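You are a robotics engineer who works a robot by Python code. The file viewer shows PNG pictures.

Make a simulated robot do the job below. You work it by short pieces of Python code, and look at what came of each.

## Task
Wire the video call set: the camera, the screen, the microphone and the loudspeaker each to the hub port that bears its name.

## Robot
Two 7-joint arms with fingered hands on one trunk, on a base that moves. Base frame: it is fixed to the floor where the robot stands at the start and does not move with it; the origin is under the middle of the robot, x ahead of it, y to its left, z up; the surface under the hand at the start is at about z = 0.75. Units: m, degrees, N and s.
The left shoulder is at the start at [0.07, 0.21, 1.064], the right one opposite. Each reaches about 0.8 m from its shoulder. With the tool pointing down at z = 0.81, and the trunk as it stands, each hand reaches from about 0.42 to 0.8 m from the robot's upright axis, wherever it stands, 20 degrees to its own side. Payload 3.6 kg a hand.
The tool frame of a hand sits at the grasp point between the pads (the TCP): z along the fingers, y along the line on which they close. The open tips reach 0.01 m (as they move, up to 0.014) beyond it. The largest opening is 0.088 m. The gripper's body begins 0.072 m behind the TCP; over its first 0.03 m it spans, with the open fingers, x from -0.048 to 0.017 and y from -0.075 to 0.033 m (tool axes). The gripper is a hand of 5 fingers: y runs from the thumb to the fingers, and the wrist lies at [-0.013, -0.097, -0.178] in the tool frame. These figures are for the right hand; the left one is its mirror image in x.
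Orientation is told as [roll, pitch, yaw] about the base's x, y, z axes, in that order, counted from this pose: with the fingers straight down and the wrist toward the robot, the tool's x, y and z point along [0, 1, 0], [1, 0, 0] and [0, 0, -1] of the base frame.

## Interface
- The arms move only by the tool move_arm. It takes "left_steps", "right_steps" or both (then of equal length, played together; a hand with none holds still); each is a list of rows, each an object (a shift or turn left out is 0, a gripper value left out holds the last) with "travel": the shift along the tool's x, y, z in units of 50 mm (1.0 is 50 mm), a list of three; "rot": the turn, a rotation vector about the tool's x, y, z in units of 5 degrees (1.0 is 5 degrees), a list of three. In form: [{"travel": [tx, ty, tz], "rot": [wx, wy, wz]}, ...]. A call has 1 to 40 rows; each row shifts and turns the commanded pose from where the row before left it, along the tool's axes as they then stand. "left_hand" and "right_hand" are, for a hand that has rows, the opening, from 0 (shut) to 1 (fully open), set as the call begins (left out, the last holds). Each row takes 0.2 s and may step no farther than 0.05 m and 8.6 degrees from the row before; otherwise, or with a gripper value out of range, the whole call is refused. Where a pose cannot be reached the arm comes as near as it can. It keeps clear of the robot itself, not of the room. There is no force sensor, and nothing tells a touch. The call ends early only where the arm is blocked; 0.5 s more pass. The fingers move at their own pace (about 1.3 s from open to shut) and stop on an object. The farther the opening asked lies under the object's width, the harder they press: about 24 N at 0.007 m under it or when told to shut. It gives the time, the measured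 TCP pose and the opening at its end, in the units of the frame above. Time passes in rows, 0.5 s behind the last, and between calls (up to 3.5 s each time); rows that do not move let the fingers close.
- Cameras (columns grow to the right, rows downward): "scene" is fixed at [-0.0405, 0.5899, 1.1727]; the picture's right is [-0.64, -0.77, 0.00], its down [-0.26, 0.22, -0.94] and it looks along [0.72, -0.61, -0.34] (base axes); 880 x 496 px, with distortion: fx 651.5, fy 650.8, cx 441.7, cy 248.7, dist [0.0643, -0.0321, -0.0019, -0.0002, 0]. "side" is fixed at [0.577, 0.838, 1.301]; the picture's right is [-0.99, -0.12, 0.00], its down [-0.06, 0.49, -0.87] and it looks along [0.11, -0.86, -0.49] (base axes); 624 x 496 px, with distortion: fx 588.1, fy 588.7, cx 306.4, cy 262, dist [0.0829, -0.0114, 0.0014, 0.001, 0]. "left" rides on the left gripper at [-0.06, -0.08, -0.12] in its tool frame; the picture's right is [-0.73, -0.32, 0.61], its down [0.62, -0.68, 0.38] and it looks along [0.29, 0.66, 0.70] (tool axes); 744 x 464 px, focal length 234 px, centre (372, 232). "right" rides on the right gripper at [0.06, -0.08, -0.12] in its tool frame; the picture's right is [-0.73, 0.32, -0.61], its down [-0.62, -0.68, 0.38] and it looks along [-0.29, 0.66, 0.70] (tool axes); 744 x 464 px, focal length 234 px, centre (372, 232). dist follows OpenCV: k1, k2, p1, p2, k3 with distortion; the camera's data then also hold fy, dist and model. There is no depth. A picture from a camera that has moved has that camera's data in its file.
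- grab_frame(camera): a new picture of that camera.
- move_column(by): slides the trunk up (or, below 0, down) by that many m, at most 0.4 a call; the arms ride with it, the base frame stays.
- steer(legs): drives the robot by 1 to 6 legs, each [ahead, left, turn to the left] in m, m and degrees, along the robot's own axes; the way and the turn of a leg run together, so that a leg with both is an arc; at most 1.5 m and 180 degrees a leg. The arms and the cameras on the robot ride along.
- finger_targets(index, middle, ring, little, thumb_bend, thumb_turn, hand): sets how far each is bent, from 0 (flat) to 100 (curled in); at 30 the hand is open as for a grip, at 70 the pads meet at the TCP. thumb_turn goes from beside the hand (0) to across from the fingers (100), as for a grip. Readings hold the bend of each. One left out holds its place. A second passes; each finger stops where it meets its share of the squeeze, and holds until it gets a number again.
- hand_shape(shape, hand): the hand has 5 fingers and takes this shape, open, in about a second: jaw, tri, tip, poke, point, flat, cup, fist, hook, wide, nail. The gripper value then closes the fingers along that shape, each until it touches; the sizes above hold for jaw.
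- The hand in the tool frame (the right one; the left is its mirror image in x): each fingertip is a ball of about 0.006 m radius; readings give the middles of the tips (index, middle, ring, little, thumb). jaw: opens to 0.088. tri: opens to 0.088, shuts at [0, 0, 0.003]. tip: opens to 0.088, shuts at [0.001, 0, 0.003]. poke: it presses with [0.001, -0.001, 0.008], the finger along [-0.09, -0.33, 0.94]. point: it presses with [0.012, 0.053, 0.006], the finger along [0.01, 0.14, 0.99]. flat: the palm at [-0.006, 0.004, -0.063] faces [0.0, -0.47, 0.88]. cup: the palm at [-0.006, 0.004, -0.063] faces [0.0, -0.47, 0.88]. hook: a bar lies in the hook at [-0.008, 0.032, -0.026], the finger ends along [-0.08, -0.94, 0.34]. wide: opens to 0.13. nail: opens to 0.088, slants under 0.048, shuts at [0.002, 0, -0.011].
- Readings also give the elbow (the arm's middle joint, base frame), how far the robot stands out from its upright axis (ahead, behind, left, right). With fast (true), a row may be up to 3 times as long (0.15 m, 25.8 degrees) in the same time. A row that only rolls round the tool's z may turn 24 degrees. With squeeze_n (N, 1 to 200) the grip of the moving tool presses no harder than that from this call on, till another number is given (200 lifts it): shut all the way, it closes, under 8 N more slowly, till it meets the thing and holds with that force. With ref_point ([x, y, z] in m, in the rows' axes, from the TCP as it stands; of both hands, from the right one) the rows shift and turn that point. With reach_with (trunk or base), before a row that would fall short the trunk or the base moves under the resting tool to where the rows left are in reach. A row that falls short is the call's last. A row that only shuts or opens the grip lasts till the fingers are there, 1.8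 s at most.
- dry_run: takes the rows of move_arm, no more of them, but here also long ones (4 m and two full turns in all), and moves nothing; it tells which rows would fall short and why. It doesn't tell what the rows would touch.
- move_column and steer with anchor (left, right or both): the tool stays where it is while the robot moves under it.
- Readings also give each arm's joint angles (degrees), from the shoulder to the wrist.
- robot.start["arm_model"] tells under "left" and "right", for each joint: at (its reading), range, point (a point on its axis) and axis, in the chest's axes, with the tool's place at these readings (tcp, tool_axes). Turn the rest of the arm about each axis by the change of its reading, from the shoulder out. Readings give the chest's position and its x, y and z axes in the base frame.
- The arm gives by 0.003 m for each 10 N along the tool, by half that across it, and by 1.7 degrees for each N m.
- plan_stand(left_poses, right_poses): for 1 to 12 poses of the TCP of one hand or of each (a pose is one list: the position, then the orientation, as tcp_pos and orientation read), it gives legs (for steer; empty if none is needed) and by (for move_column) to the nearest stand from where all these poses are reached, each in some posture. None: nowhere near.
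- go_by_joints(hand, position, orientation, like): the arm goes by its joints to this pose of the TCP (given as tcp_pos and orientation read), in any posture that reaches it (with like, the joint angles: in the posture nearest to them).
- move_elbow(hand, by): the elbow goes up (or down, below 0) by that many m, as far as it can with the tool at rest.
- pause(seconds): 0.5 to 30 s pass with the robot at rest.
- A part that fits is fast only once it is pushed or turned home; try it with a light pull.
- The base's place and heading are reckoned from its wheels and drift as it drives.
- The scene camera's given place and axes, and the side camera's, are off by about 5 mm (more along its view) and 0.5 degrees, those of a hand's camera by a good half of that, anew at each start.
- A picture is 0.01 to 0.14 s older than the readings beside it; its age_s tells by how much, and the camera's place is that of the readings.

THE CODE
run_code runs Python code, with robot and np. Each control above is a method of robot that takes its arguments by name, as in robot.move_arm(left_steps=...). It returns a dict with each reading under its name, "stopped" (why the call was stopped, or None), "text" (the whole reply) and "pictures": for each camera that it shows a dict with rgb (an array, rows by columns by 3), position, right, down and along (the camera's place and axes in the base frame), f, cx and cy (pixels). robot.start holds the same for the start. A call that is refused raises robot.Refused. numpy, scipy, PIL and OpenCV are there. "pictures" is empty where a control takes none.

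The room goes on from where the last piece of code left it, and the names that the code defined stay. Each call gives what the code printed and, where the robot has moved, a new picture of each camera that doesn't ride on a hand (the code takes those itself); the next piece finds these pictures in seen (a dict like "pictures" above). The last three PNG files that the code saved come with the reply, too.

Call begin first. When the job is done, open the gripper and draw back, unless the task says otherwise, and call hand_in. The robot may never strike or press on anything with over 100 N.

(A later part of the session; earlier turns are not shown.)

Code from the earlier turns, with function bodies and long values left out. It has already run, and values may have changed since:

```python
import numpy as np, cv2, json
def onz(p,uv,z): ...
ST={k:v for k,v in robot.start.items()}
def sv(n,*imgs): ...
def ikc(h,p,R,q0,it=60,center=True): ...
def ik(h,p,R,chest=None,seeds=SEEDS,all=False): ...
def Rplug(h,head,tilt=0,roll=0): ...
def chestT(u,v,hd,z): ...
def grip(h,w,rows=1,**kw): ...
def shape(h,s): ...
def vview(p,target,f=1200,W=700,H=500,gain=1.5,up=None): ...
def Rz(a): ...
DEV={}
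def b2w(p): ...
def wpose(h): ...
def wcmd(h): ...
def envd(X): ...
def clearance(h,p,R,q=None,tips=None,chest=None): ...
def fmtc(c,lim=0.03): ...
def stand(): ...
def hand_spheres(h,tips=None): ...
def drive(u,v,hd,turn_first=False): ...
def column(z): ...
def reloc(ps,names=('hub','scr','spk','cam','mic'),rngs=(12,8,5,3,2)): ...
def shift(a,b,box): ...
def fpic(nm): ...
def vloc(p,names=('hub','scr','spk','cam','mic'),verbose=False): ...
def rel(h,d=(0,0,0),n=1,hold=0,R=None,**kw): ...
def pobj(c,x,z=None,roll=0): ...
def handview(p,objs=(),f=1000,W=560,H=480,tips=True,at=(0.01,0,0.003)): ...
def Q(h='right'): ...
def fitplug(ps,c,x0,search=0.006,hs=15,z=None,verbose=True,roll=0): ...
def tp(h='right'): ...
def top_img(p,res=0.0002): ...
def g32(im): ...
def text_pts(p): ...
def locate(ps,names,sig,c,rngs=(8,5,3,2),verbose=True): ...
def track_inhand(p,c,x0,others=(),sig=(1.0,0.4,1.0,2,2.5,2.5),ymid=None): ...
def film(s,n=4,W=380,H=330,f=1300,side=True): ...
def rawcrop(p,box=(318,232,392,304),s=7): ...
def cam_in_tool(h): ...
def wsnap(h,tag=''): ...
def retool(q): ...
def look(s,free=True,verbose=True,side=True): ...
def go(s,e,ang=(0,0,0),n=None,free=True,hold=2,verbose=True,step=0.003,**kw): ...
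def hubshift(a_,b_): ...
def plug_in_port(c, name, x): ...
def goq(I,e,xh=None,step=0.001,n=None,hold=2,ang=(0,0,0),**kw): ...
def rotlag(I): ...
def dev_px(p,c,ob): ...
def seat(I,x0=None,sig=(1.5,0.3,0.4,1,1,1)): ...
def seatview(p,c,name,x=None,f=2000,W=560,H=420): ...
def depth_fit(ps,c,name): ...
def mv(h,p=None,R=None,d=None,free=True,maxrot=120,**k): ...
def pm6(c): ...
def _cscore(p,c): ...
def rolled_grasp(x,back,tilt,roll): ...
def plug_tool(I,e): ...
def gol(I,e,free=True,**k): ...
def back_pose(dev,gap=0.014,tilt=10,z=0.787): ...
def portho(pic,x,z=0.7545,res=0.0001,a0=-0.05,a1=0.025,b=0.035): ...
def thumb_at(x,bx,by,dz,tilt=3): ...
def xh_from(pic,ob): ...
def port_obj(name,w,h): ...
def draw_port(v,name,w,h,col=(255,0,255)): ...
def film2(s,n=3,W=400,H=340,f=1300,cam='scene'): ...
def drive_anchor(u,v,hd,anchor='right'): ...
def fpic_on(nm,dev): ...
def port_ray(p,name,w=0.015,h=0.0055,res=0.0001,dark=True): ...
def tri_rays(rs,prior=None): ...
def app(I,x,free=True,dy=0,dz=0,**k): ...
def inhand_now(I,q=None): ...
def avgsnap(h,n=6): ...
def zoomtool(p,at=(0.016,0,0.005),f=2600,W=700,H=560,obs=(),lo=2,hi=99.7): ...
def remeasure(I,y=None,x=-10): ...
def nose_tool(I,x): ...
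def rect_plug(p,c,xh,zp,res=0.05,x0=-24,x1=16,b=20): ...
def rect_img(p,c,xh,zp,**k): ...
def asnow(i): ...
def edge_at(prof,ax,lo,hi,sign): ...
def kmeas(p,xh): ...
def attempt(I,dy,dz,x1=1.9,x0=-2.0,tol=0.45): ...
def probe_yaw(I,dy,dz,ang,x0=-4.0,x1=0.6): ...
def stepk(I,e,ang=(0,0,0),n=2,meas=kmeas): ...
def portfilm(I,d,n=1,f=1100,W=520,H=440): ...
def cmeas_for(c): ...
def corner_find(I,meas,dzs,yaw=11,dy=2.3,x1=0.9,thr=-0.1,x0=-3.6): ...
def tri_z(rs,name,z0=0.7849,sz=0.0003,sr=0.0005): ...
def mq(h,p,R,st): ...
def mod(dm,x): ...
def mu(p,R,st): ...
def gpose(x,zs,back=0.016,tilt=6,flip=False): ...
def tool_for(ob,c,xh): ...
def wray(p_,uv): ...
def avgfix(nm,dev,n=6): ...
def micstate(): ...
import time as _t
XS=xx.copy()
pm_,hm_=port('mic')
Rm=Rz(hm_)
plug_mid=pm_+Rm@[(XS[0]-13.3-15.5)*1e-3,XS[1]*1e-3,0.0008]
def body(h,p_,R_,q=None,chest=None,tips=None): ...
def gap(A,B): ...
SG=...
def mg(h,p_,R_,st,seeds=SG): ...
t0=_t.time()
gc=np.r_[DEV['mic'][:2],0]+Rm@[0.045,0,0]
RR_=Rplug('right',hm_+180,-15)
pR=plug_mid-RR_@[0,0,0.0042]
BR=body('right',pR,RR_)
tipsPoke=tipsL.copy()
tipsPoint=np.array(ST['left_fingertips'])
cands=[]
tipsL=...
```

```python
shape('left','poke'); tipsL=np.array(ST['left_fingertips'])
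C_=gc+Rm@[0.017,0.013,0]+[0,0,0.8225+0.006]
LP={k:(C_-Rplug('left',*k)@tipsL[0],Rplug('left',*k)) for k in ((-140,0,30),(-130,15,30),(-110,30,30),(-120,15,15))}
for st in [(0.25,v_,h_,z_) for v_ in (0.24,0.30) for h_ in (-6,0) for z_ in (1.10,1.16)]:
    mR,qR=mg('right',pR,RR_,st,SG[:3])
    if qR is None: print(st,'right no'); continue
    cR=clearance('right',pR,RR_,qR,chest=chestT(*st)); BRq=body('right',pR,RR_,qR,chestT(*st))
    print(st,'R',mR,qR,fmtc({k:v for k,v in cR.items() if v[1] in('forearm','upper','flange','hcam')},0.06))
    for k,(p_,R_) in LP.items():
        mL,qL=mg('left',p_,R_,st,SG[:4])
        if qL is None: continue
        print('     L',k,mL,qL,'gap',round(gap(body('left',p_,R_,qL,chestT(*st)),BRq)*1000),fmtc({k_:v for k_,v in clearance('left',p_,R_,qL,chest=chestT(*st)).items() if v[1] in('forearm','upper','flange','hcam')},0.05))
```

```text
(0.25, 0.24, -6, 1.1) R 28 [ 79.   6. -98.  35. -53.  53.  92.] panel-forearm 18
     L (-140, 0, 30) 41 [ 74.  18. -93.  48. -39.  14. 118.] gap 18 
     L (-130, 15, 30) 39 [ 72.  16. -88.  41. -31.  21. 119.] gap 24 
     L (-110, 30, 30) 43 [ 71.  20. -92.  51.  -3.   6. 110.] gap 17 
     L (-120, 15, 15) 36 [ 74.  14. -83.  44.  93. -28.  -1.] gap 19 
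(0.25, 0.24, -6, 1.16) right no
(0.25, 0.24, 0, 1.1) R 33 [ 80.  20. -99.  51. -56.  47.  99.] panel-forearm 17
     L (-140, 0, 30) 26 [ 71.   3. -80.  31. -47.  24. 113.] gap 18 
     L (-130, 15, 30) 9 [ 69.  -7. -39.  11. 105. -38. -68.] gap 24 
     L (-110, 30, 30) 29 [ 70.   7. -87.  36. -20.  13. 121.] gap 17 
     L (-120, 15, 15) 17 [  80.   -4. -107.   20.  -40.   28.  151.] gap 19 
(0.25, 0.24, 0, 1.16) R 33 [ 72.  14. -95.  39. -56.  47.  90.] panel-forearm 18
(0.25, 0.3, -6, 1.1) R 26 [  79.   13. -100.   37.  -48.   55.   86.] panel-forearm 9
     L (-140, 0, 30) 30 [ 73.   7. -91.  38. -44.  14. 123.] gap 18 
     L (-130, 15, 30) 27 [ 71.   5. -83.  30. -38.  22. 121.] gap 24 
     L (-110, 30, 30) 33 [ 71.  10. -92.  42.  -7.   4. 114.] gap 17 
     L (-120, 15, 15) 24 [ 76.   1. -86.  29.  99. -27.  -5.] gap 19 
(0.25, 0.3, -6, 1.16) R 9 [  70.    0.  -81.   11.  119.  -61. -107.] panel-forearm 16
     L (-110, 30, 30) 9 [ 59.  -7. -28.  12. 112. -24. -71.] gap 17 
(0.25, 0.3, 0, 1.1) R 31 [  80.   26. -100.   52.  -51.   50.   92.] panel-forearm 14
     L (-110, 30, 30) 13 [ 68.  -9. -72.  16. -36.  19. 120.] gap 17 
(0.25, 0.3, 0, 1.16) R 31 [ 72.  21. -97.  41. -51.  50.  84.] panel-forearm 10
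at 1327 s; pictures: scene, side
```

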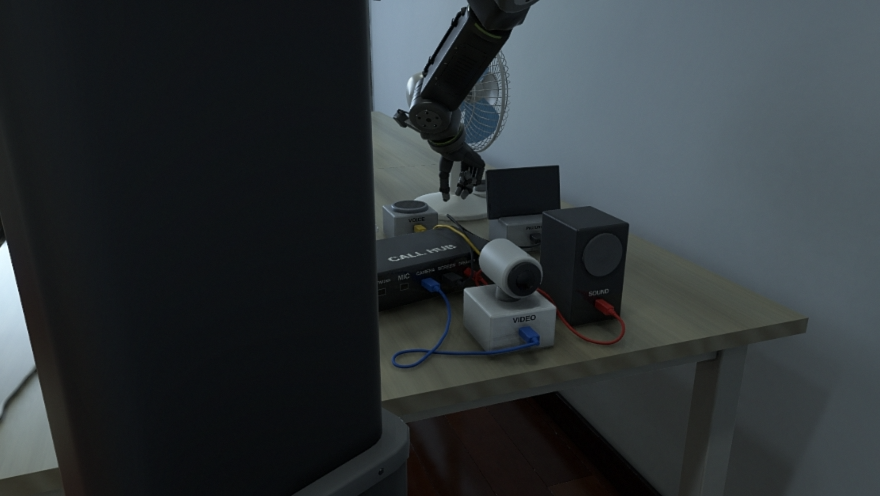

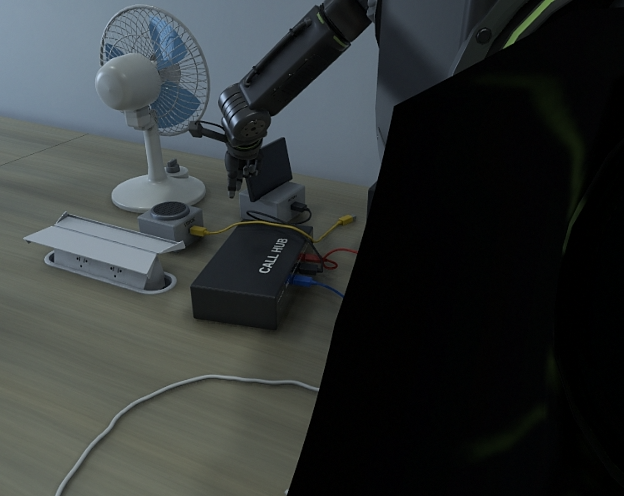

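```python
mv('right',np.array([0.83,0.16,0.95]),Rplug('right',50,5)); print(Q())
mv('right',np.array([0.80,0.40,1.05]),Rplug('right',90)); print(Q())
mv('right',np.array([0.81,0.64,1.09]),Rplug('right',120)); print(Q(),b2w(np.array(ST['right_elbow'])))
print(wpose('left')[0],b2w(np.array(ST['left_elbow'])),ST['stands out'])
```

```text
right at [0.8316 0.1592 0.9495] hd 49.7 err [ 1.6 -0.8 -0.5] [-0.4 -0.2 -0.3] marg 39 | 
  WARNING shoulder [ 47.9 107.8 -82.7 102.8  47.5 -42.4  96.2]
[ 47.9 107.8 -82.7 102.8  47.5 -42.4  96.2]
right at [0.799  0.4007 1.0496] hd 90.0 err [-1.   0.7 -0.4] [ 0.3 -0.2 -0. ] marg 12 | 
[ 49.9 100.6 -57.5 132.1  54.6 -64.6  72. ]
right at [0.8099 0.6386 1.0907] hd 119.7 err [-0.1 -1.4  0.7] [ 0.   0.  -0.3] marg 5 | 
[ 88.   59.1 -81.  117.9  61.5 -76.3  58.2] [0.6822 0.29   1.2361]
[0.6027 1.0733 1.0755] [0.2204 1.1079 1.2953] [0.576, 0.267, 0.55, 0.526]
at 1336 s; pictures: scene, side
```

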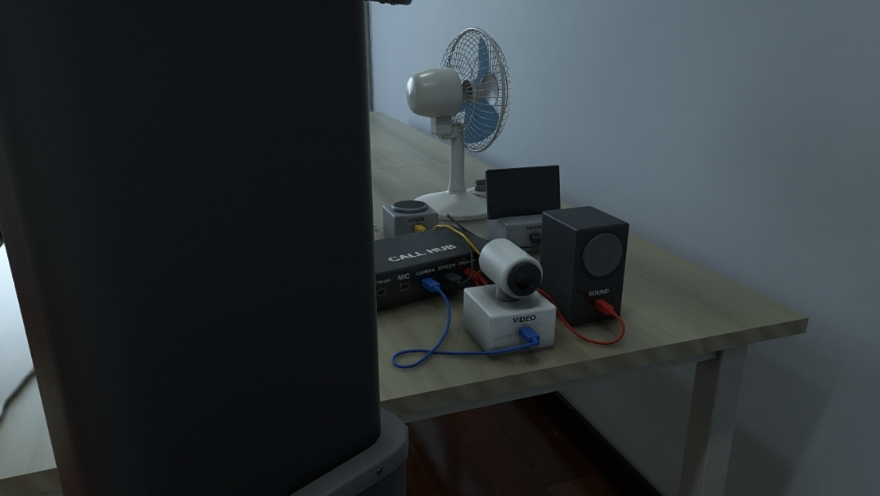

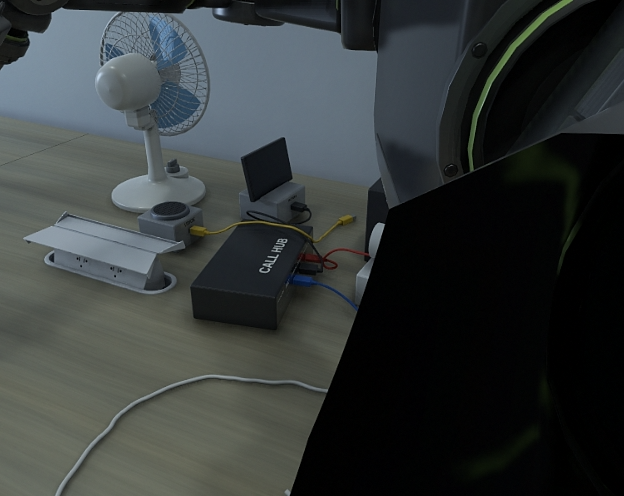

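```python
drive(0.23,0.45,-4)
drive(0.23,0.235,-4)
print(wpose('right')[0],wpose('left')[0],b2w(np.array(ST['right_elbow'])))
q=avgsnap('right'); 
sv('a.png',np.uint8(np.clip(q['rgb']*1.4,0,255))); sv('b.png',np.uint8(np.clip(wsnap('left')['rgb']*1.4,0,255)))
```

```text
stand [ 0.2256  0.4466 -2.8341] t 1338.7
stand [ 0.2342  0.2378 -3.9341] t 1341.1
[ 0.7455 -0.0039  1.0897] [0.7902 0.4762 1.0744] [ 0.4564 -0.2349  1.233 ]
at 1341 s; pictures: scene, side, a.png, b.png
```

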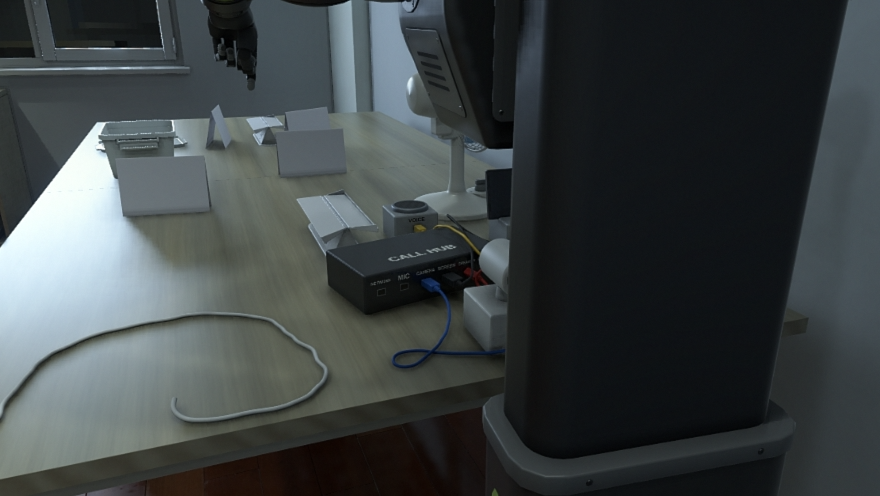

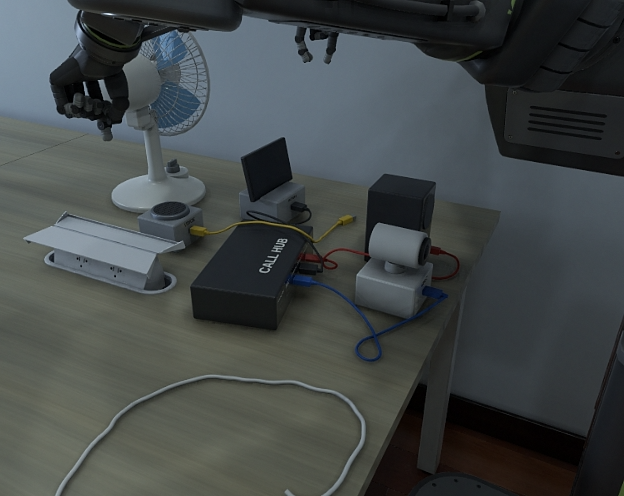

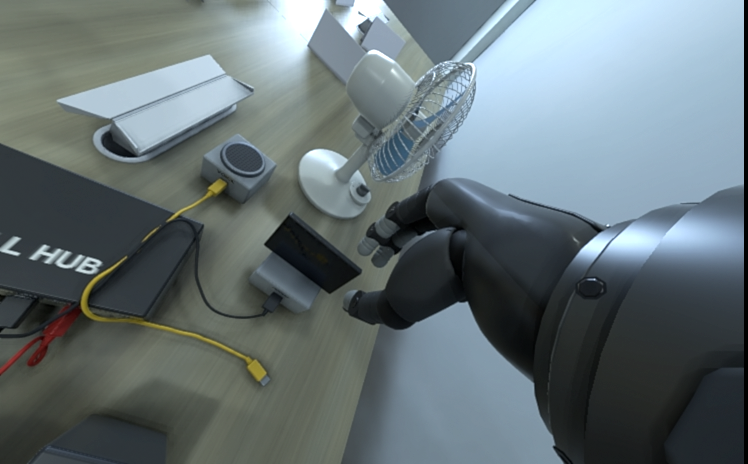

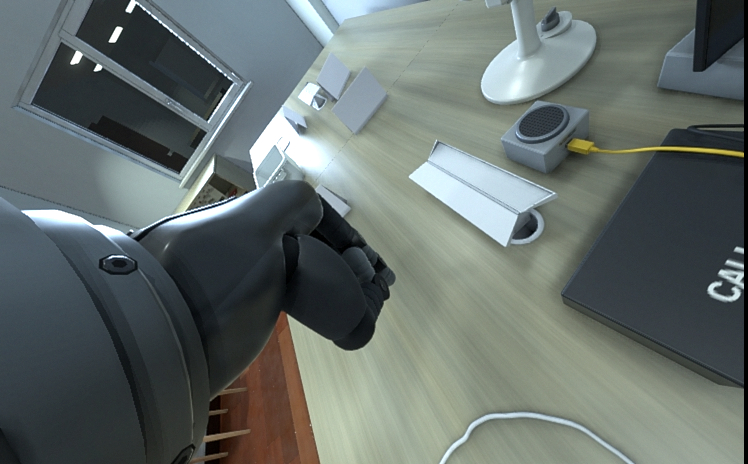

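```python
q=reloc([q],names=('hub','scr','mic','spk'))[0]
sdp=fpic('side'); scp=fpic('scene')
def wray(p_,uv):
    X=onz(p_,uv,0.9); d=X-p_['position']; return p_['position'],d/np.linalg.norm(d)
o,d=wray(sdp,[503,157]); 
for v_ in (0.33,0.36,0.39): print((o+d*(v_-o[1])/d[1]).round(3))
print(ST['chest position'])
for st in [(0.28,0.235,-4,1.12),(0.28,0.235,-4,1.16),(0.29,0.235,-4,1.18)]:
    RR_=Rplug('right',hm_+180,-15,-4); pR=plug_mid-RR_@[0,0,0.0042]
    mR,qR=mg('right',pR,RR_,st,SG[:1]); cR=clearance('right',pR,RR_,qR,chest=chestT(*st)); BRq=body('right',pR,RR_,qR,chestT(*st))
    print(st,'R',mR,qR,fmtc(cR,0.05))
    for k,(p_,R_) in LP.items():
        mL,qL=mg('left',p_,R_,st,SG[:4])
        if qL is None: continue
        print('     L',k,mL,qL,'gap',round(gap(body('left',p_,R_,qL,chestT(*st)),BRq)*1000),fmtc(clearance('left',p_,R_,qL,chest=chestT(*st)),0.04))
```

```text
locate mm [-2.57 -4.5   0.  ] deg [ 0.    0.   -0.73] n 249 med 0.32 text [-0.06 -0.06 -0.03 -0.04  0.15  0.07]
stand [ 0.2322  0.2385 -4.6621]
[0.346 0.33  1.077]
[0.341 0.36  1.087]
[0.337 0.39  1.098]
[0.2924, 0.1514, 1.2354]
(0.28, 0.235, -4, 1.12) R 33 [ 72.  18. -88.  55. 115. -47. -80.] grille-little -2, mic-ring 5, panel-flange 7, table-index 27, popup-middle 44
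     L (-140, 0, 30) 42 [ 74.  20. -98.  56. -33.   8. 115.] gap 24 grille-index -2, mic-index 10, popup-thumb 23
     L (-130, 15, 30) 41 [ 71.  19. -92.  51. -27.  15. 116.] gap 27 grille-index -1, mic-index 10, popup-thumb 20
     L (-110, 30, 30) 44 [ 67.  22. -89.  58.  -3.   2. 104.] gap 20 grille-index -1, mic-index 10, popup-little 11
     L (-120, 15, 15) 39 [ 72.  17. -85.  54.  82. -26.  11.] gap 21 grille-index 0, mic-index 12, popup-little 24
(0.28, 0.235, -4, 1.16) R 33 [ 67.  15. -86.  47. 114. -47. -86.] grille-little -2, panel-forearm 1, mic-ring 5, table-index 27, popup-middle 44
     L (-140, 0, 30) 39 [ 64.  16. -85.  48. -43.  13. 111.] gap 24 grille-index -2, mic-index 10, popup-thumb 23
     L (-130, 15, 30) 37 [ 63.  14. -80.  42. -34.  20. 111.] gap 27 grille-index -1, mic-index 10, popup-thumb 20
     L (-110, 30, 30) 40 [ 59.  17. -80.  50. -16.   7. 107.] gap 20 grille-index -1, mic-index 10, popup-little 11
     L (-120, 15, 15) 36 [ 68.  13. -84.  47.  88. -23.   1.] gap 21 grille-index 0, mic-index 12, popup-little 24
(0.29, 0.235, -4, 1.18) R 35 [ 65.  15. -85.  48. 113. -45. -86.] grille-little -2, mic-ring 5, panel-flange 7, table-index 27, popup-middle 44
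     L (-140, 0, 30) 39 [ 61.  16. -83.  49. -43.  12. 109.] gap 24 grille-index -2, mic-index 10, popup-thumb 23
     L (-130, 15, 30) 37 [ 59.  14. -78.  42. -35.  19. 108.] gap 27 grille-index -1, mic-index 10, popup-thumb 20
     L (-110, 30, 30) 39 [ 55.  17. -75.  49. -20.   8. 106.] gap 20 grille-index -1, mic-index 10, popup-little 11
     L (-120, 15, 15) 36 [ 65.  14. -84.  48.  85. -21.   3.] gap 21 grille-index 0, mic-index 12, popup-little 24
at 1341 s; pictures: none, as the robot has not moved
```

```python
drive(0.275,0.235,-4)
column(1.14)
print(wpose('right')[0],wpose('left')[0],Q(),Q('left'))
mv('right',np.array([0.80,0.12,0.97]),Rplug('right',120,-5)); print(Q())
mv('right',np.array([0.84,0.17,0.93]),Rplug('right',160,-12,4)); print(Q())
q=avgsnap('right'); q=reloc([q],names=('hub','mic','cam'))[0]
RR_=Rplug('right',hm_+180,-15,4); pR=plug_mid-RR_@[0,0,0.0042]
mv('right',pR+[-0.012,0,0.075],RR_,hold=2); print(Q(),b2w(np.array(ST['right_elbow'])))
q=wsnap('right')
sv('a.png',np.uint8(np.clip(q['rgb']*1.4,0,255)))
```

```text
stand [ 0.2736  0.2354 -3.7621] t 1342.8
chest [0.3315, 0.1319, 1.1375] [-0.675, 0.265]
[ 0.7859 -0.0066  0.9953] [0.8297 0.4728 0.9793] [ 88.3  59.1 -81.1 117.9  61.7 -76.3  58.2] [ 118.6   64.2 -121.   113.2   70.2  -54.5   51.8]
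right at [0.8    0.119  0.9723] hd 120.2 err [-0.  -1.   2.3] [-0.   0.2  0.1] marg 15 | 
[ 88.7  42.5 -86.3 111.7  63.8 -66.   38.7]
right at [0.8391 0.1687 0.929 ] hd 161.0 err [-0.9 -1.3 -1. ] [-0.1 -0.1  0.1] marg 26 | 
[ 84.8  31.  -87.7  91.3  83.1 -54.9 -17.4]
locate mm [-0.64 -0.99 -0.  ] deg [-0.    0.    0.03] n 121 med 0.59 text [-0.03  0.42  0.05  0.42  0.01  0.26  0.06  0.14 -0.01  0.02 -0.02 -0.13 -0.07 -0.12]
stand [ 0.273   0.2342 -3.7301]
right at [0.8859 0.1727 0.8612] hd -178.5 err [ 0.3 -0.7 -3.3] [ 0.1  0.1 -0. ] marg 26 | 
[ 75.5  21.3 -82.9  66.5  97.  -55.5 -62. ] [ 0.6118 -0.0818  1.07  ]
at 1351 s; pictures: scene, side, a.png
```

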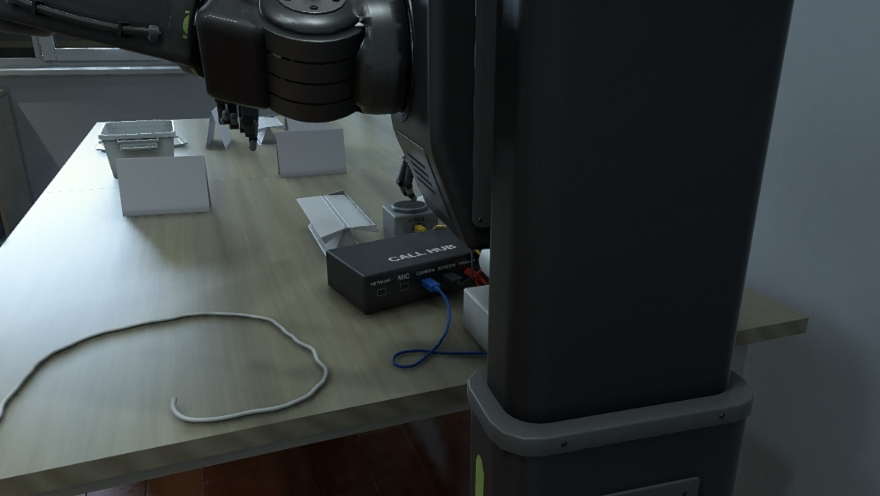

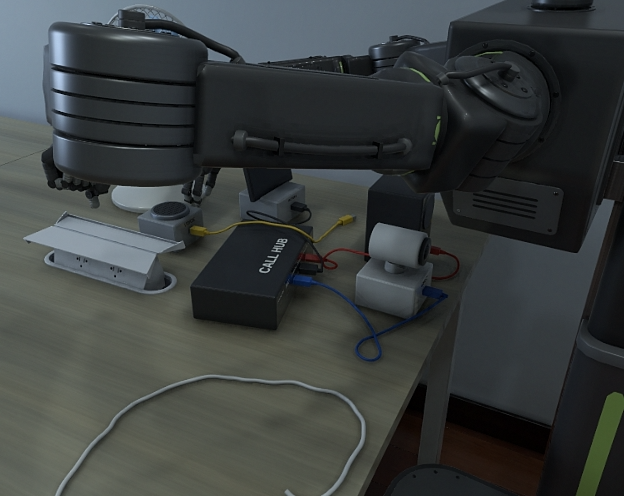

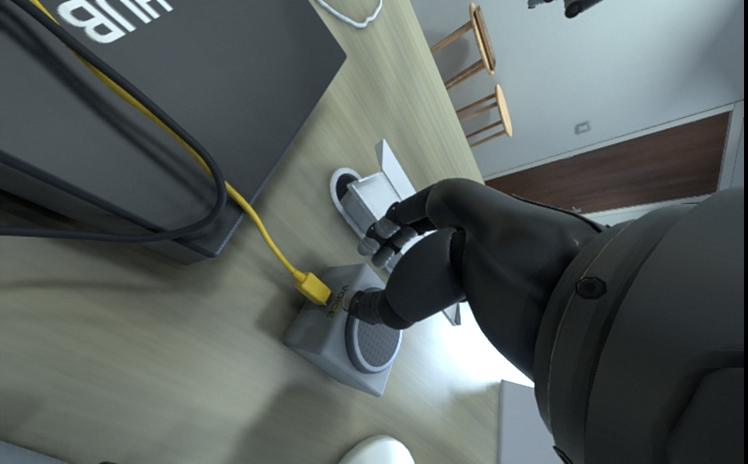

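```python
BR=body('right',pR+[0.004,0,0],RR_); st=tuple(stand())+(1.14,)
C_=gc+Rm@[0.019,0.012,0]+[0,0,0.8225+0.006]
for k in ((-120,15,15),(-130,15,15),(-130,15,22),(-135,10,20),(-140,10,20),(-130,20,20)):
    R_=Rplug('left',*k); p_=C_-R_@tipsL[0]; c,Cx=chestT(*st); qq,e,m=ikc('left',Cx.T@(p_-c),Cx.T@R_,[72,17,-85,54,85,-26,11],it=30,center=False)
    print(k,qq.round(0),round(e,4),round(gap(body('left',p_,R_),BR)*1000),fmtc(clearance('left',p_,R_,qq),0.04))
RL_=Rplug('left',-132,14,18); pL=C_-RL_@tipsL[0]
mv('left',pL+[-0.02,0.12,0.10],RL_); print(Q('left'))
mv('left',pL+[0,0.045,0.05],RL_,hold=2); print(Q('left'))
print('gap now',gap(body('left',*wpose('left')),body('right',*wpose('right'))))
ql=wsnap('left'); qlv=vloc(ql,names=('hub','mic')); print(qlv['tool'][0]-ql['tool'][0])
sv('a.png',np.uint8(np.clip(ql['rgb']*1.2,0,255)),vview(fpic('side'),np.array([0.93,0.177,0.82]),2200,460,464,2.2)['rgb'])
```

```text
(-120, 15, 15) [ 70.  12. -83.  45.  90. -25.  -1.] 0.0 12 grille-index 0, mic-index 12, popup-little 25
(-130, 15, 15) [ 68.   6. -71.  29. 107. -36. -35.] 0.0001 21 grille-index 0, mic-index 12, popup-little 27
(-130, 15, 22) [ 64.  10. -67.  37. 109. -30. -41.] 0.0 20 grille-index -1, mic-index 11, popup-little 25
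(-135, 10, 20) [ 66.   9. -70.  35. 107. -33. -43.] 0.0001 21 grille-index -1, mic-index 11, popup-little 30
(-140, 10, 20) [ 68.   3. -63.  21. 113. -41. -59.] 0.0001 25 grille-index -1, mic-index 11, popup-thumb 30
(-130, 20, 20) [ 66.   4. -62.  23. 115. -39. -50.] 0.0 24 grille-index -0, mic-index 11, popup-little 23
left at [0.9565 0.31   0.9298] hd -136.2 err [-1.2 -1.  -0.9] [ 0.  -0.1  0.2] marg 45 | 
[ 81.6  37.3 -89.9  67.7 119.1 -32.3 -25.2]
left at [0.9765 0.2355 0.8822] hd -136.2 err [-1.2 -0.6  1.5] [-0.   0.   0.2] marg 44 | 
[ 76.4  21.9 -88.8  51.7 119.8 -29.6 -29.7]
gap now 0.05785854325276354
[-0.0002 -0.0024 -0.001 ]
at 1356 s; pictures: scene, side, a.png
```

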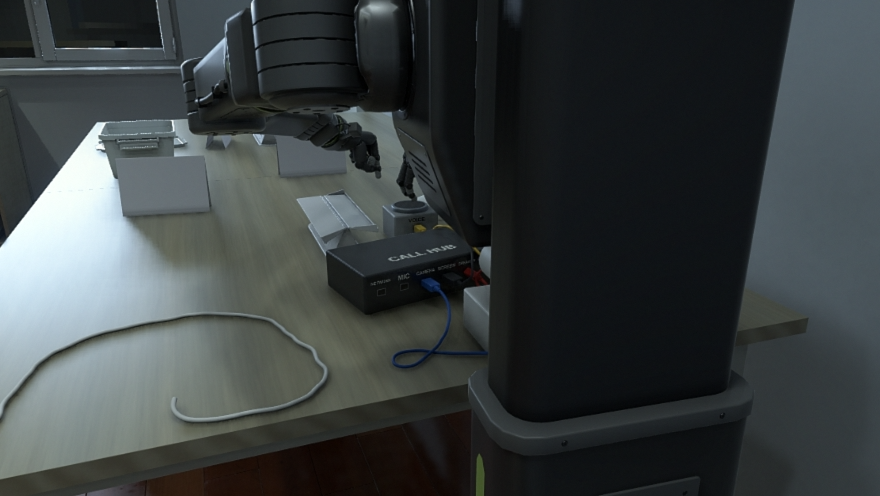

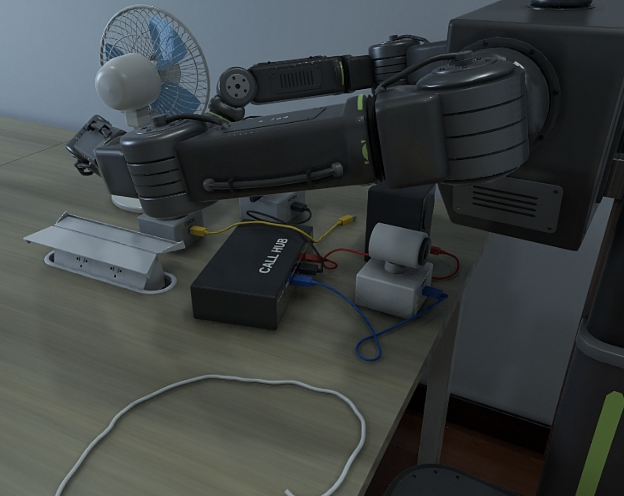

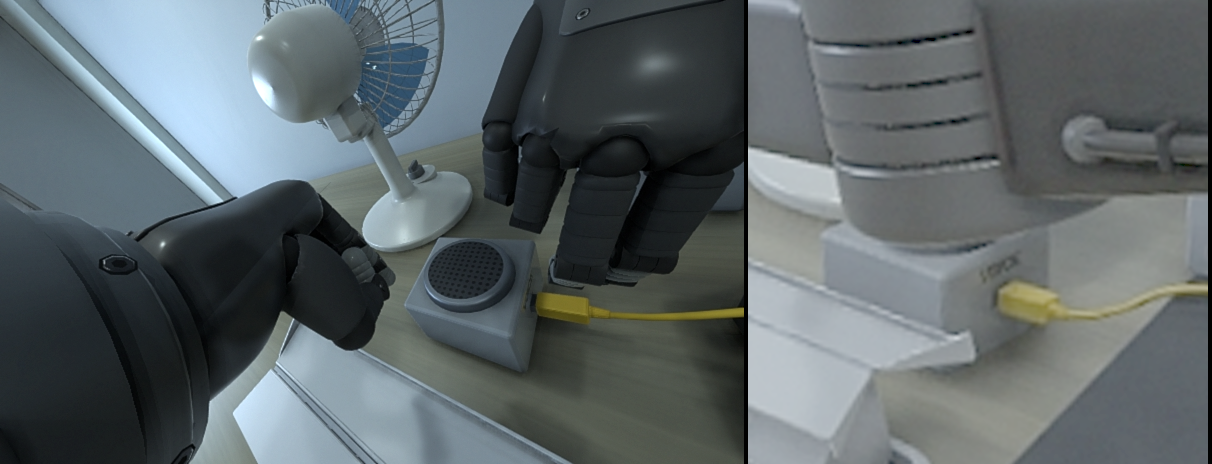

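```python
grip('right',0.024)
mv('right',pR+[-0.004,0,0.022],RR_,hold=2,step=0.008); print(Q())
pic=avgsnap('right'); ob0=plug_in_port('yellow','mic',XS); x0=np.r_[ob0[1],0,2,hm_+1]
xp=fitplug([pic],'yellow',[ob0[1][0],ob0[1][1],hm_],search=0.003,hs=0,z=ob0[1][2]); print(ob0[1])
obp=pobj('yellow',xp,z=ob0[1][2])
ql=wsnap('left')
sv('a.png',handview(pic,[obp],at=(0,0,0.02),W=500),vview(ql,np.array([0.905,0.173,0.805]),700,700,480,1.5)['rgb'])
print('gap',gap(body('left',*wpose('left')),body('right',*wpose('right'))))
```

```text
right width 0.0238 bend [59.0, 58.0, 95.0, 96.0, 59.0, 100.0] 
   tips mm [[7.6, 18.4, 4.4], [-7.0, 17.8, 4.3], [-21.5, -6.4, -46.1], [-30.4, -6.3, -52.1], [0.0, -18.4, 2.0]]
right at [0.8939 0.1741 0.8112] hd -178.5 err [ 0.4  0.6 -0.3] [0.1 0.  0. ] marg 29 | mic-middle 9, grille-little 19
[ 71.7  17.8 -84.4  58.6  98.5 -51.8 -68.5]
yellow sil [0.9152 0.1739] 1.6 edge [0.9158 0.1737 1.0756]
[0.9141 0.1733 0.7858]
gap 0.05394657193384271
at 1359 s; pictures: scene, side, a.png
```

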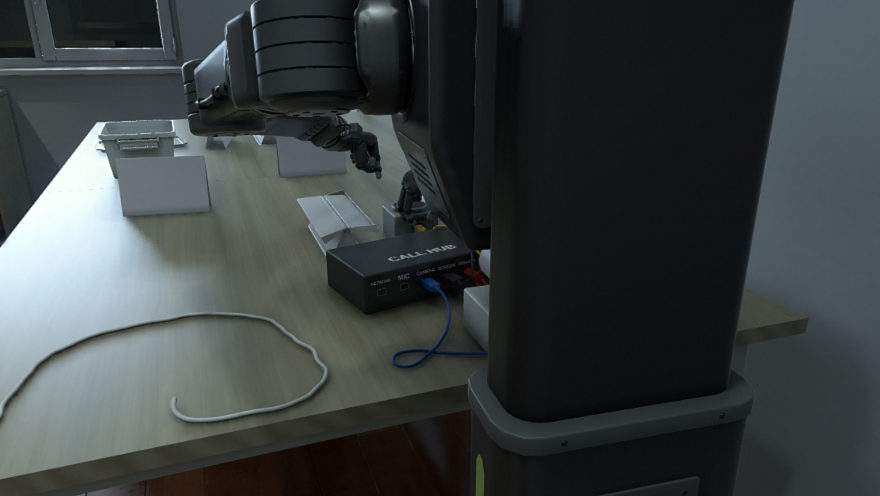

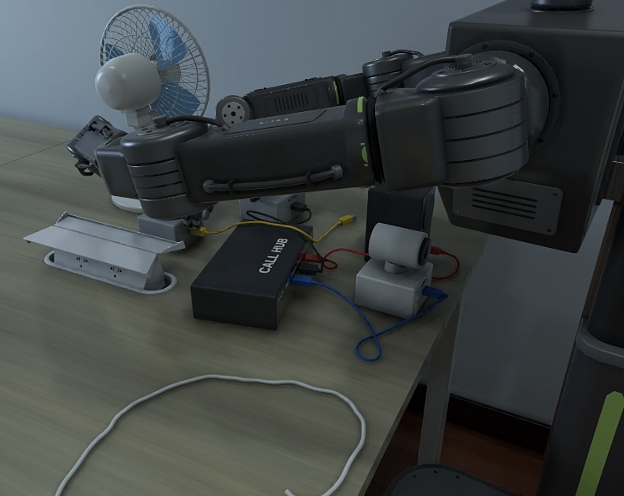

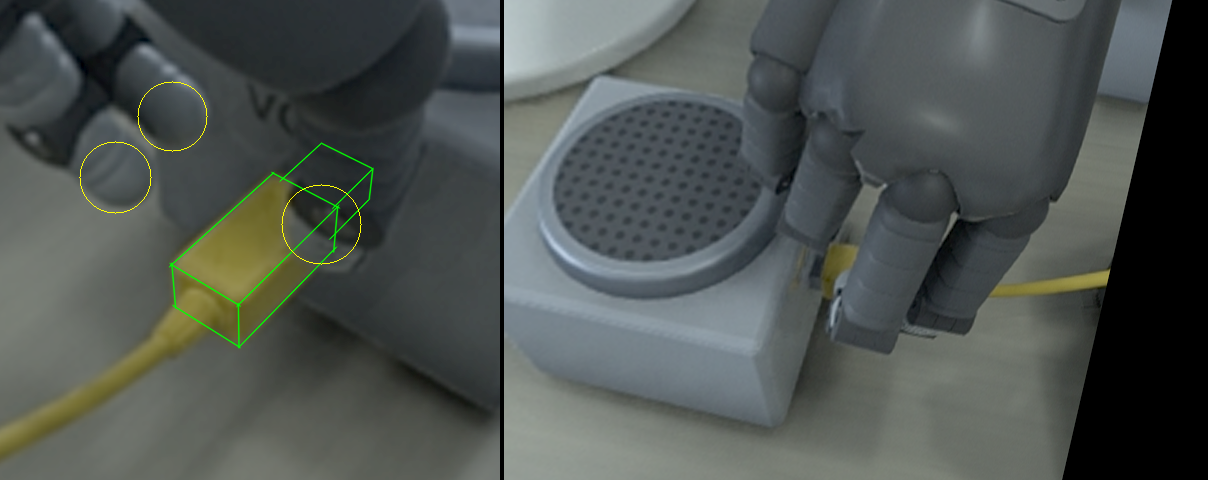

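```python
pG=np.array([xp[0],xp[1],0.7865])-Rz(xp[2])@[0.0175,0,0]-RR_@[0,0,0.003]; print(pG,fmtc(clearance('right',pG,RR_)))
mv('right',pG+[0,0,0.006],RR_,hold=2,step=0.005,ignore=('mic','grille'))
mv('right',pG,RR_,hold=2,step=0.004,ignore=('mic','grille'),free=False)
e=wpose('right')[0]-pG; print(e*1000)
if abs(e).max()>0.001: rel('right',-e*0.8,hold=2); print((wpose('right')[0]-pG)*1000)
pic=wsnap('right'); ql=wsnap('left')
sv('a.png',handview(pic,[obp],at=(0,0,0.003),W=500),vview(ql,np.array([0.905,0.173,0.80]),700,700,480,1.5)['rgb'])
```

```text
[0.8975 0.1735 0.7894] grille-little -3, mic-ring 2, table-index 24, panel-flange 30
right at [0.8978 0.173  0.7955] hd -178.5 err [ 0.3 -0.5  0.1] [ 0.1  0.1 -0. ] marg 30 | grille-little 3, mic-middle 5
right at [0.8977 0.1743 0.789 ] hd -178.5 err [ 0.2  0.7 -0.4] [0.1 0.  0. ] marg 30 | grille-little -3, mic-ring 2
[ 0.2469  0.7272 -0.3907]
at 1362 s; pictures: scene, side, a.png
```

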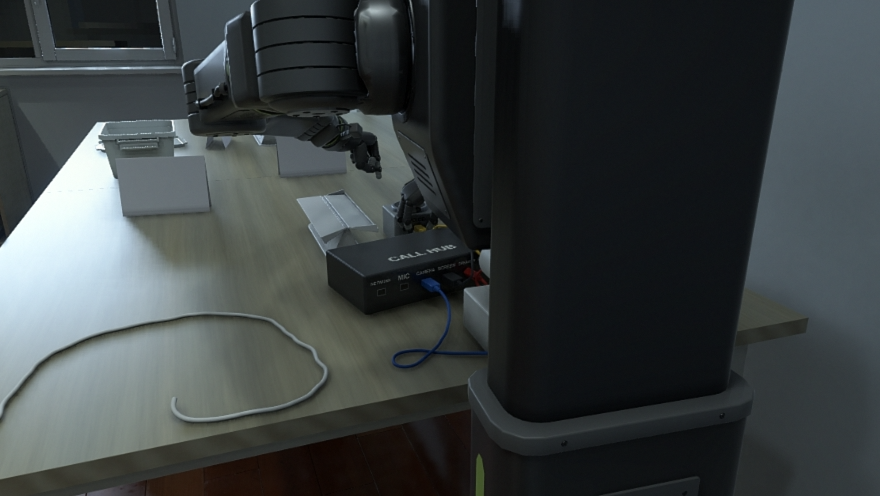

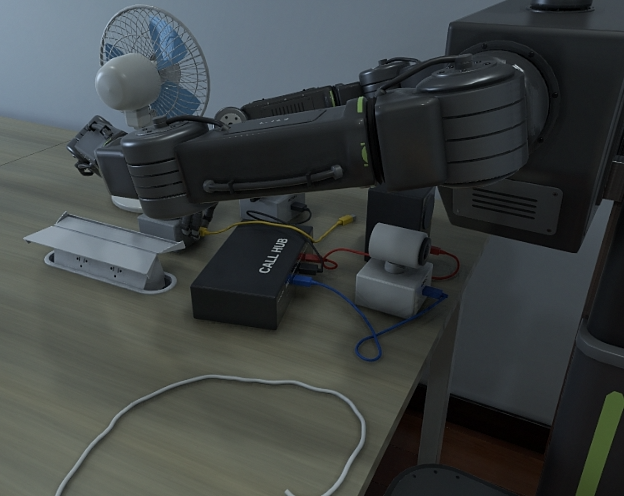

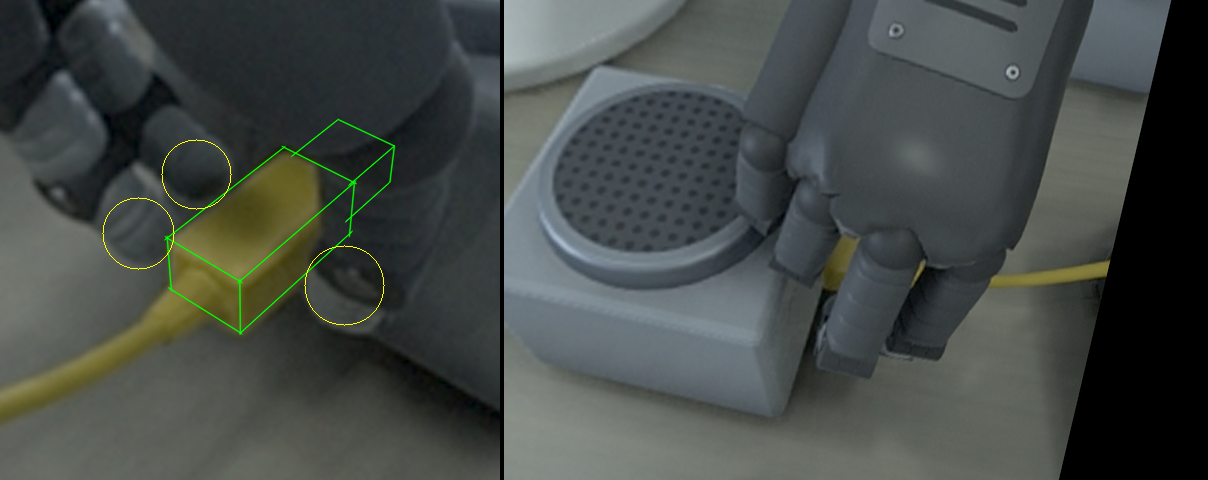

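```python
grip('right',0,squeeze_n=18); print((wpose('right')[0]-pG)*1000)
mv('left',pL+[0,0.002,0.014],RL_,hold=2,step=0.01)
print('gap',gap(body('left',*wpose('left')),body('right',*wpose('right'))),(wpose('right')[0]-pG)*1000)
ql0=wsnap('left')
def ltip(): t_,R_=wpose('left'); return t_+R_@np.array(ST['left_fingertips'][0])
for k in range(7):
    rel('left',[0,0,-0.003],n=1,hold=1); lag=(wpose('left')[0]-wcmd('left')[0])*1000
    print('cmd dz',round((wcmd('left')[0][2]-pL[2])*1000,1),'lag',lag.round(1),'tip',ltip().round(4),(np.array(ST['left_fingertips'][0])*1000).round(1),'R',((wpose('right')[0]-pG)*1000).round(1))
    if lag[2]>3.0: break
ql=wsnap('left')
sv('a.png',np.uint8(np.clip(ql['rgb']*1.3,0,255)),vview(fpic('scene'),np.array([0.95,0.18,0.82]),3500,460,464,2.2)['rgb'])
```

```text
right width 0.0073 bend [67.0, 66.0, 99.0, 100.0, 64.0, 100.0] 
   tips mm [[6.8, 9.1, 2.6], [-6.5, 9.5, 4.1], [-19.8, -6.3, -52.5], [-30.0, -6.3, -57.0], [0.0, -13.4, 2.5]]
[ 0.1172  0.7837 -0.6907]
left at [0.9782 0.1942 0.8433] hd -136.2 err [ 0.5  1.2 -1.4] [-0.   0.   0.2] marg 36 | grille-index 12
gap 0.028858875161478552 [ 0.1538  0.6906 -0.6907]
cmd dz 10.6 lag [ 0.8  0.5 -1.8] tip [0.9769 0.1921 0.8375] [-2.  -0.7  2.4] R [ 0.2  0.7 -0.7]
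cmd dz 7.6 lag [ 0.   0.3 -1.5] tip [0.9761 0.1919 0.8348] [-2.  -0.7  2.4] R [ 0.2  0.7 -0.7]
cmd dz 4.6 lag [-0.  -2.3  0.3] tip [0.9761 0.1892 0.8336] [-2.  -0.7  2.4] R [ 0.2  0.7 -0.7]
cmd dz 1.6 lag [-0.  -0.7  0.5] tip [0.9761 0.1909 0.8308] [-2.  -0.7  2.4] R [ 0.2  0.7 -0.7]
cmd dz -1.4 lag [-0.3 -1.2  0.2] tip [0.9759 0.1904 0.8275] [-2.  -0.7  2.4] R [ 0.7  0.6 -0.6]
cmd dz -4.4 lag [ 0.2 -0.6 -0.1] tip [0.9763 0.1909 0.8242] [-2.  -0.7  2.4] R [ 0.6  0.7 -0.6]
cmd dz -7.4 lag [-0.1 -0.2  2.9] tip [0.9763 0.1909 0.8251] [-2.3  0.1  1.8] R [ 0.5  0.7 -0.6]
at 1370 s; pictures: scene, side, a.png
```

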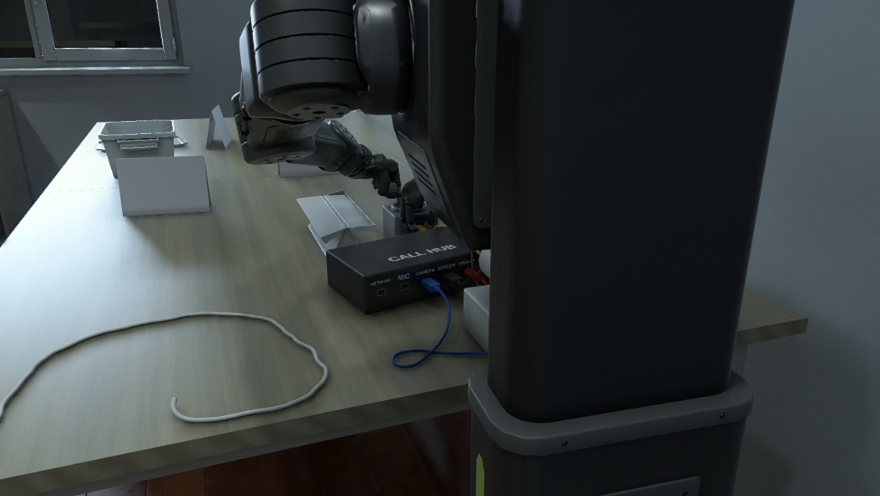

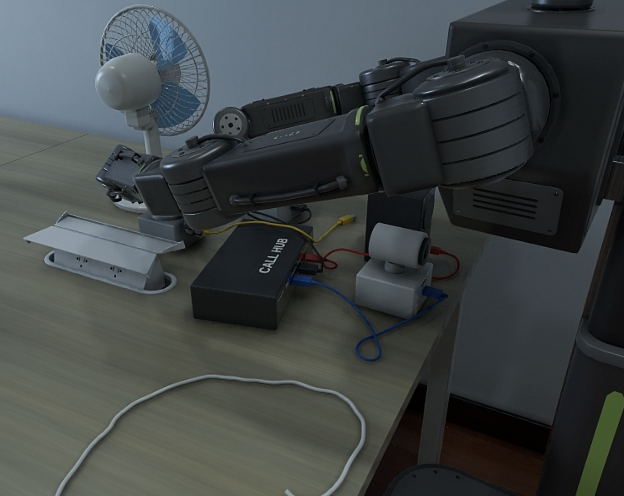

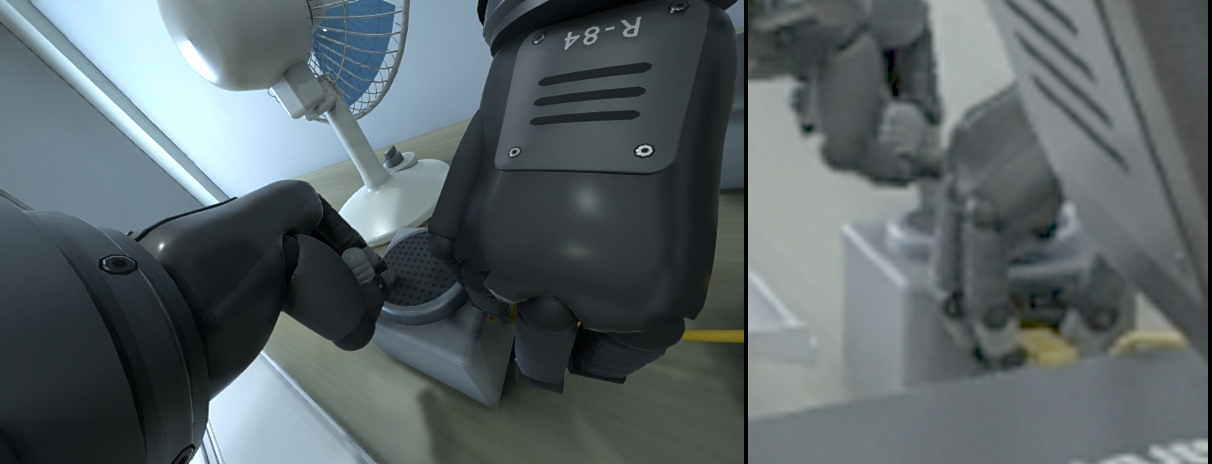

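```python
rel('left',[0,0,-0.0025],n=1,hold=1); print(((wpose('left')[0]-wcmd('left')[0])*1000).round(1),ltip())
ql0=wsnap('left'); sc0=fpic('scene'); qr0=wsnap('right'); fwd=Rz(hm_+0.5)@[1,0,0]; H_=[]
def status():
    ql=wsnap('left'); qr=wsnap('right'); H_.append((ql,qr))
    print('R adv',((wpose('right')[0]-pG)*1000).round(1),'lag',((wpose('right')[0]-wcmd('right')[0])*1000).round(1),'| L lag',((wpose('left')[0]-wcmd('left')[0])*1000).round(1),'mic in scene',shift(sc0,fpic('scene'),(378,200,396,236))[0],'in left',shift(ql0,ql,(385,325,505,410))[0],tp()[0])
for k in range(4):
    rel('right',fwd*0.0018+[0,0.0001,0],n=2,hold=2); status()
sv('a.png',*[handview(h_[1],[],at=(-0.008,0,0.003),W=400,H=400,f=900,tips=False) for h_ in (H_[0],H_[2],H_[3])])
sv('b.png',*[vview(h_[0],np.array([0.912,0.18,0.79]),900,400,400,1.8)['rgb'] for h_ in (H_[0],H_[2],H_[3])])
```

```text
[ 2.1 -1.1  6. ] [0.9782 0.191  0.8257]
R adv [ 1.7  1.5 -0.4] lag [-0.1  1.4 -0.4] | L lag [ 1.7 -0.9  6.1] mic in scene [-0.01  0.  ] in left [-0.28 -0.52] [[8.0, 9.0, 5.3], [-5.2, 9.1, 4.0], [1.4, -13.4, 1.7]]
R adv [3.  2.1 1.9] lag [-0.6  1.9  1.9] | L lag [ 1.  -0.3  6.2] mic in scene [-0.02 -0.03] in left [-1.17 -1.59] [[8.0, 9.0, 5.3], [-5.2, 9.1, 4.0], [2.2, -12.2, 1.7]]
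R adv [3.5 2.3 2.1] lag [-1.9  1.9  2.1] | L lag [-1.1 -0.3  4.9] mic in scene [ 0.01 -0.01] in left [-2.14 -1.15] [[9.1, 9.2, 3.9], [-5.2, 9.1, 4.0], [2.2, -12.2, 1.7]]
R adv [ 3.7  3.2 -0.5] lag [-3.5  2.6 -0.5] | L lag [-1.2 -0.2  4.9] mic in scene [ 0.   -0.06] in left [-2.22 -1.26] [[9.3, 10.2, 3.9], [-5.2, 9.1, 4.0], [3.5, -12.5, 1.6]]
at 1376 s; pictures: scene, side, a.png, b.png
```

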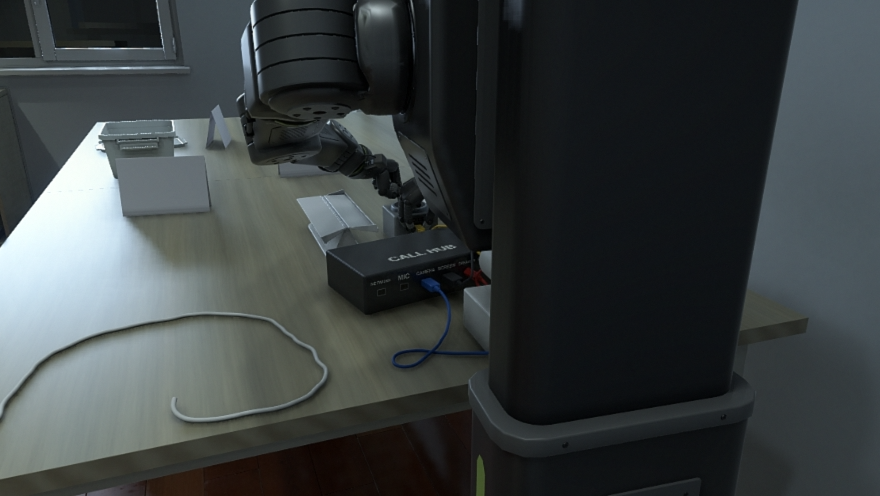

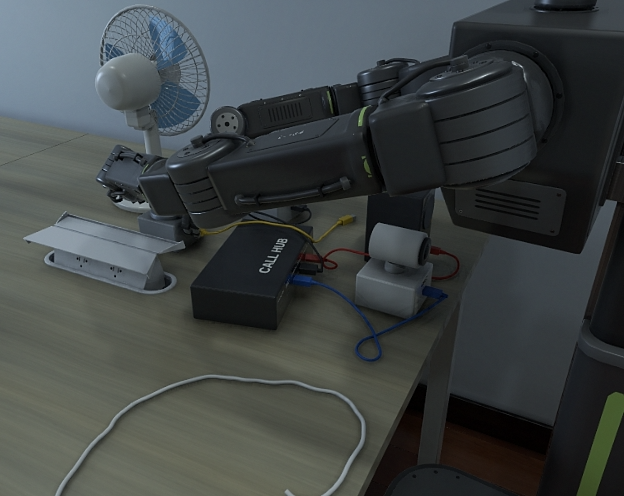

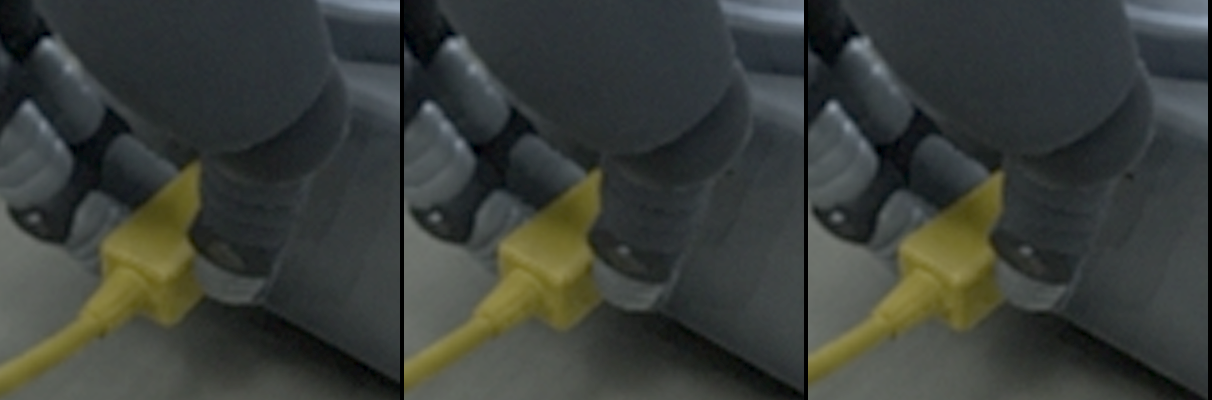

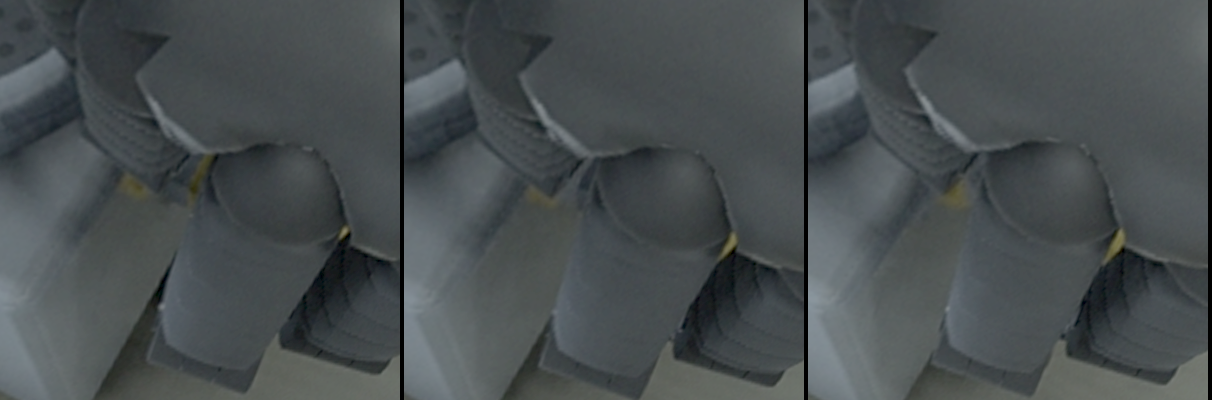

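```python
for k in range(3):
    rel('right',fwd*0.0017+[0,-0.0012 if k<2 else -0.0004,0],n=2,hold=2); status()
    if (wpose('right')[0]-wcmd('right')[0])[0]<-0.0068: break
sv('a.png',*[handview(h_[1],[],at=(-0.008,0,0.003),W=400,H=400,f=900,tips=False) for h_ in H_[-3:]])
sv('b.png',*[vview(h_[0],np.array([0.912,0.18,0.79]),900,400,400,1.8)['rgb'] for h_ in H_[-3:]])
```

```text
R adv [6.3 2.7 1.4] lag [-2.6  3.3  1.4] | L lag [-1.  -0.4  4.9] mic in scene [ 0.11 -0.11] in left [-2.05 -1.3 ] [[9.3, 10.2, 3.9], [-5.2, 9.1, 4.0], [1.9, -12.2, 2.6]]
R adv [ 8.1 -0.4  0.5] lag [-2.5  1.4  0.5] | L lag [-0.9 -0.5  4.8] mic in scene [ 0.21 -0.18] in left [-1.94 -1.6 ] [[9.3, 10.2, 3.9], [-4.9, 10.0, 4.1], [1.9, -12.2, 2.6]]
R adv [ 9.3 -0.4  1.1] lag [-3.   1.8  1.1] | L lag [-0.7 -0.4  4.7] mic in scene [ 0.28 -0.21] in left [-1.94 -2.17] [[9.3, 10.2, 3.9], [-4.9, 10.0, 4.1], [1.9, -12.2, 2.6]]
at 1380 s; pictures: scene, side, a.png, b.png
```

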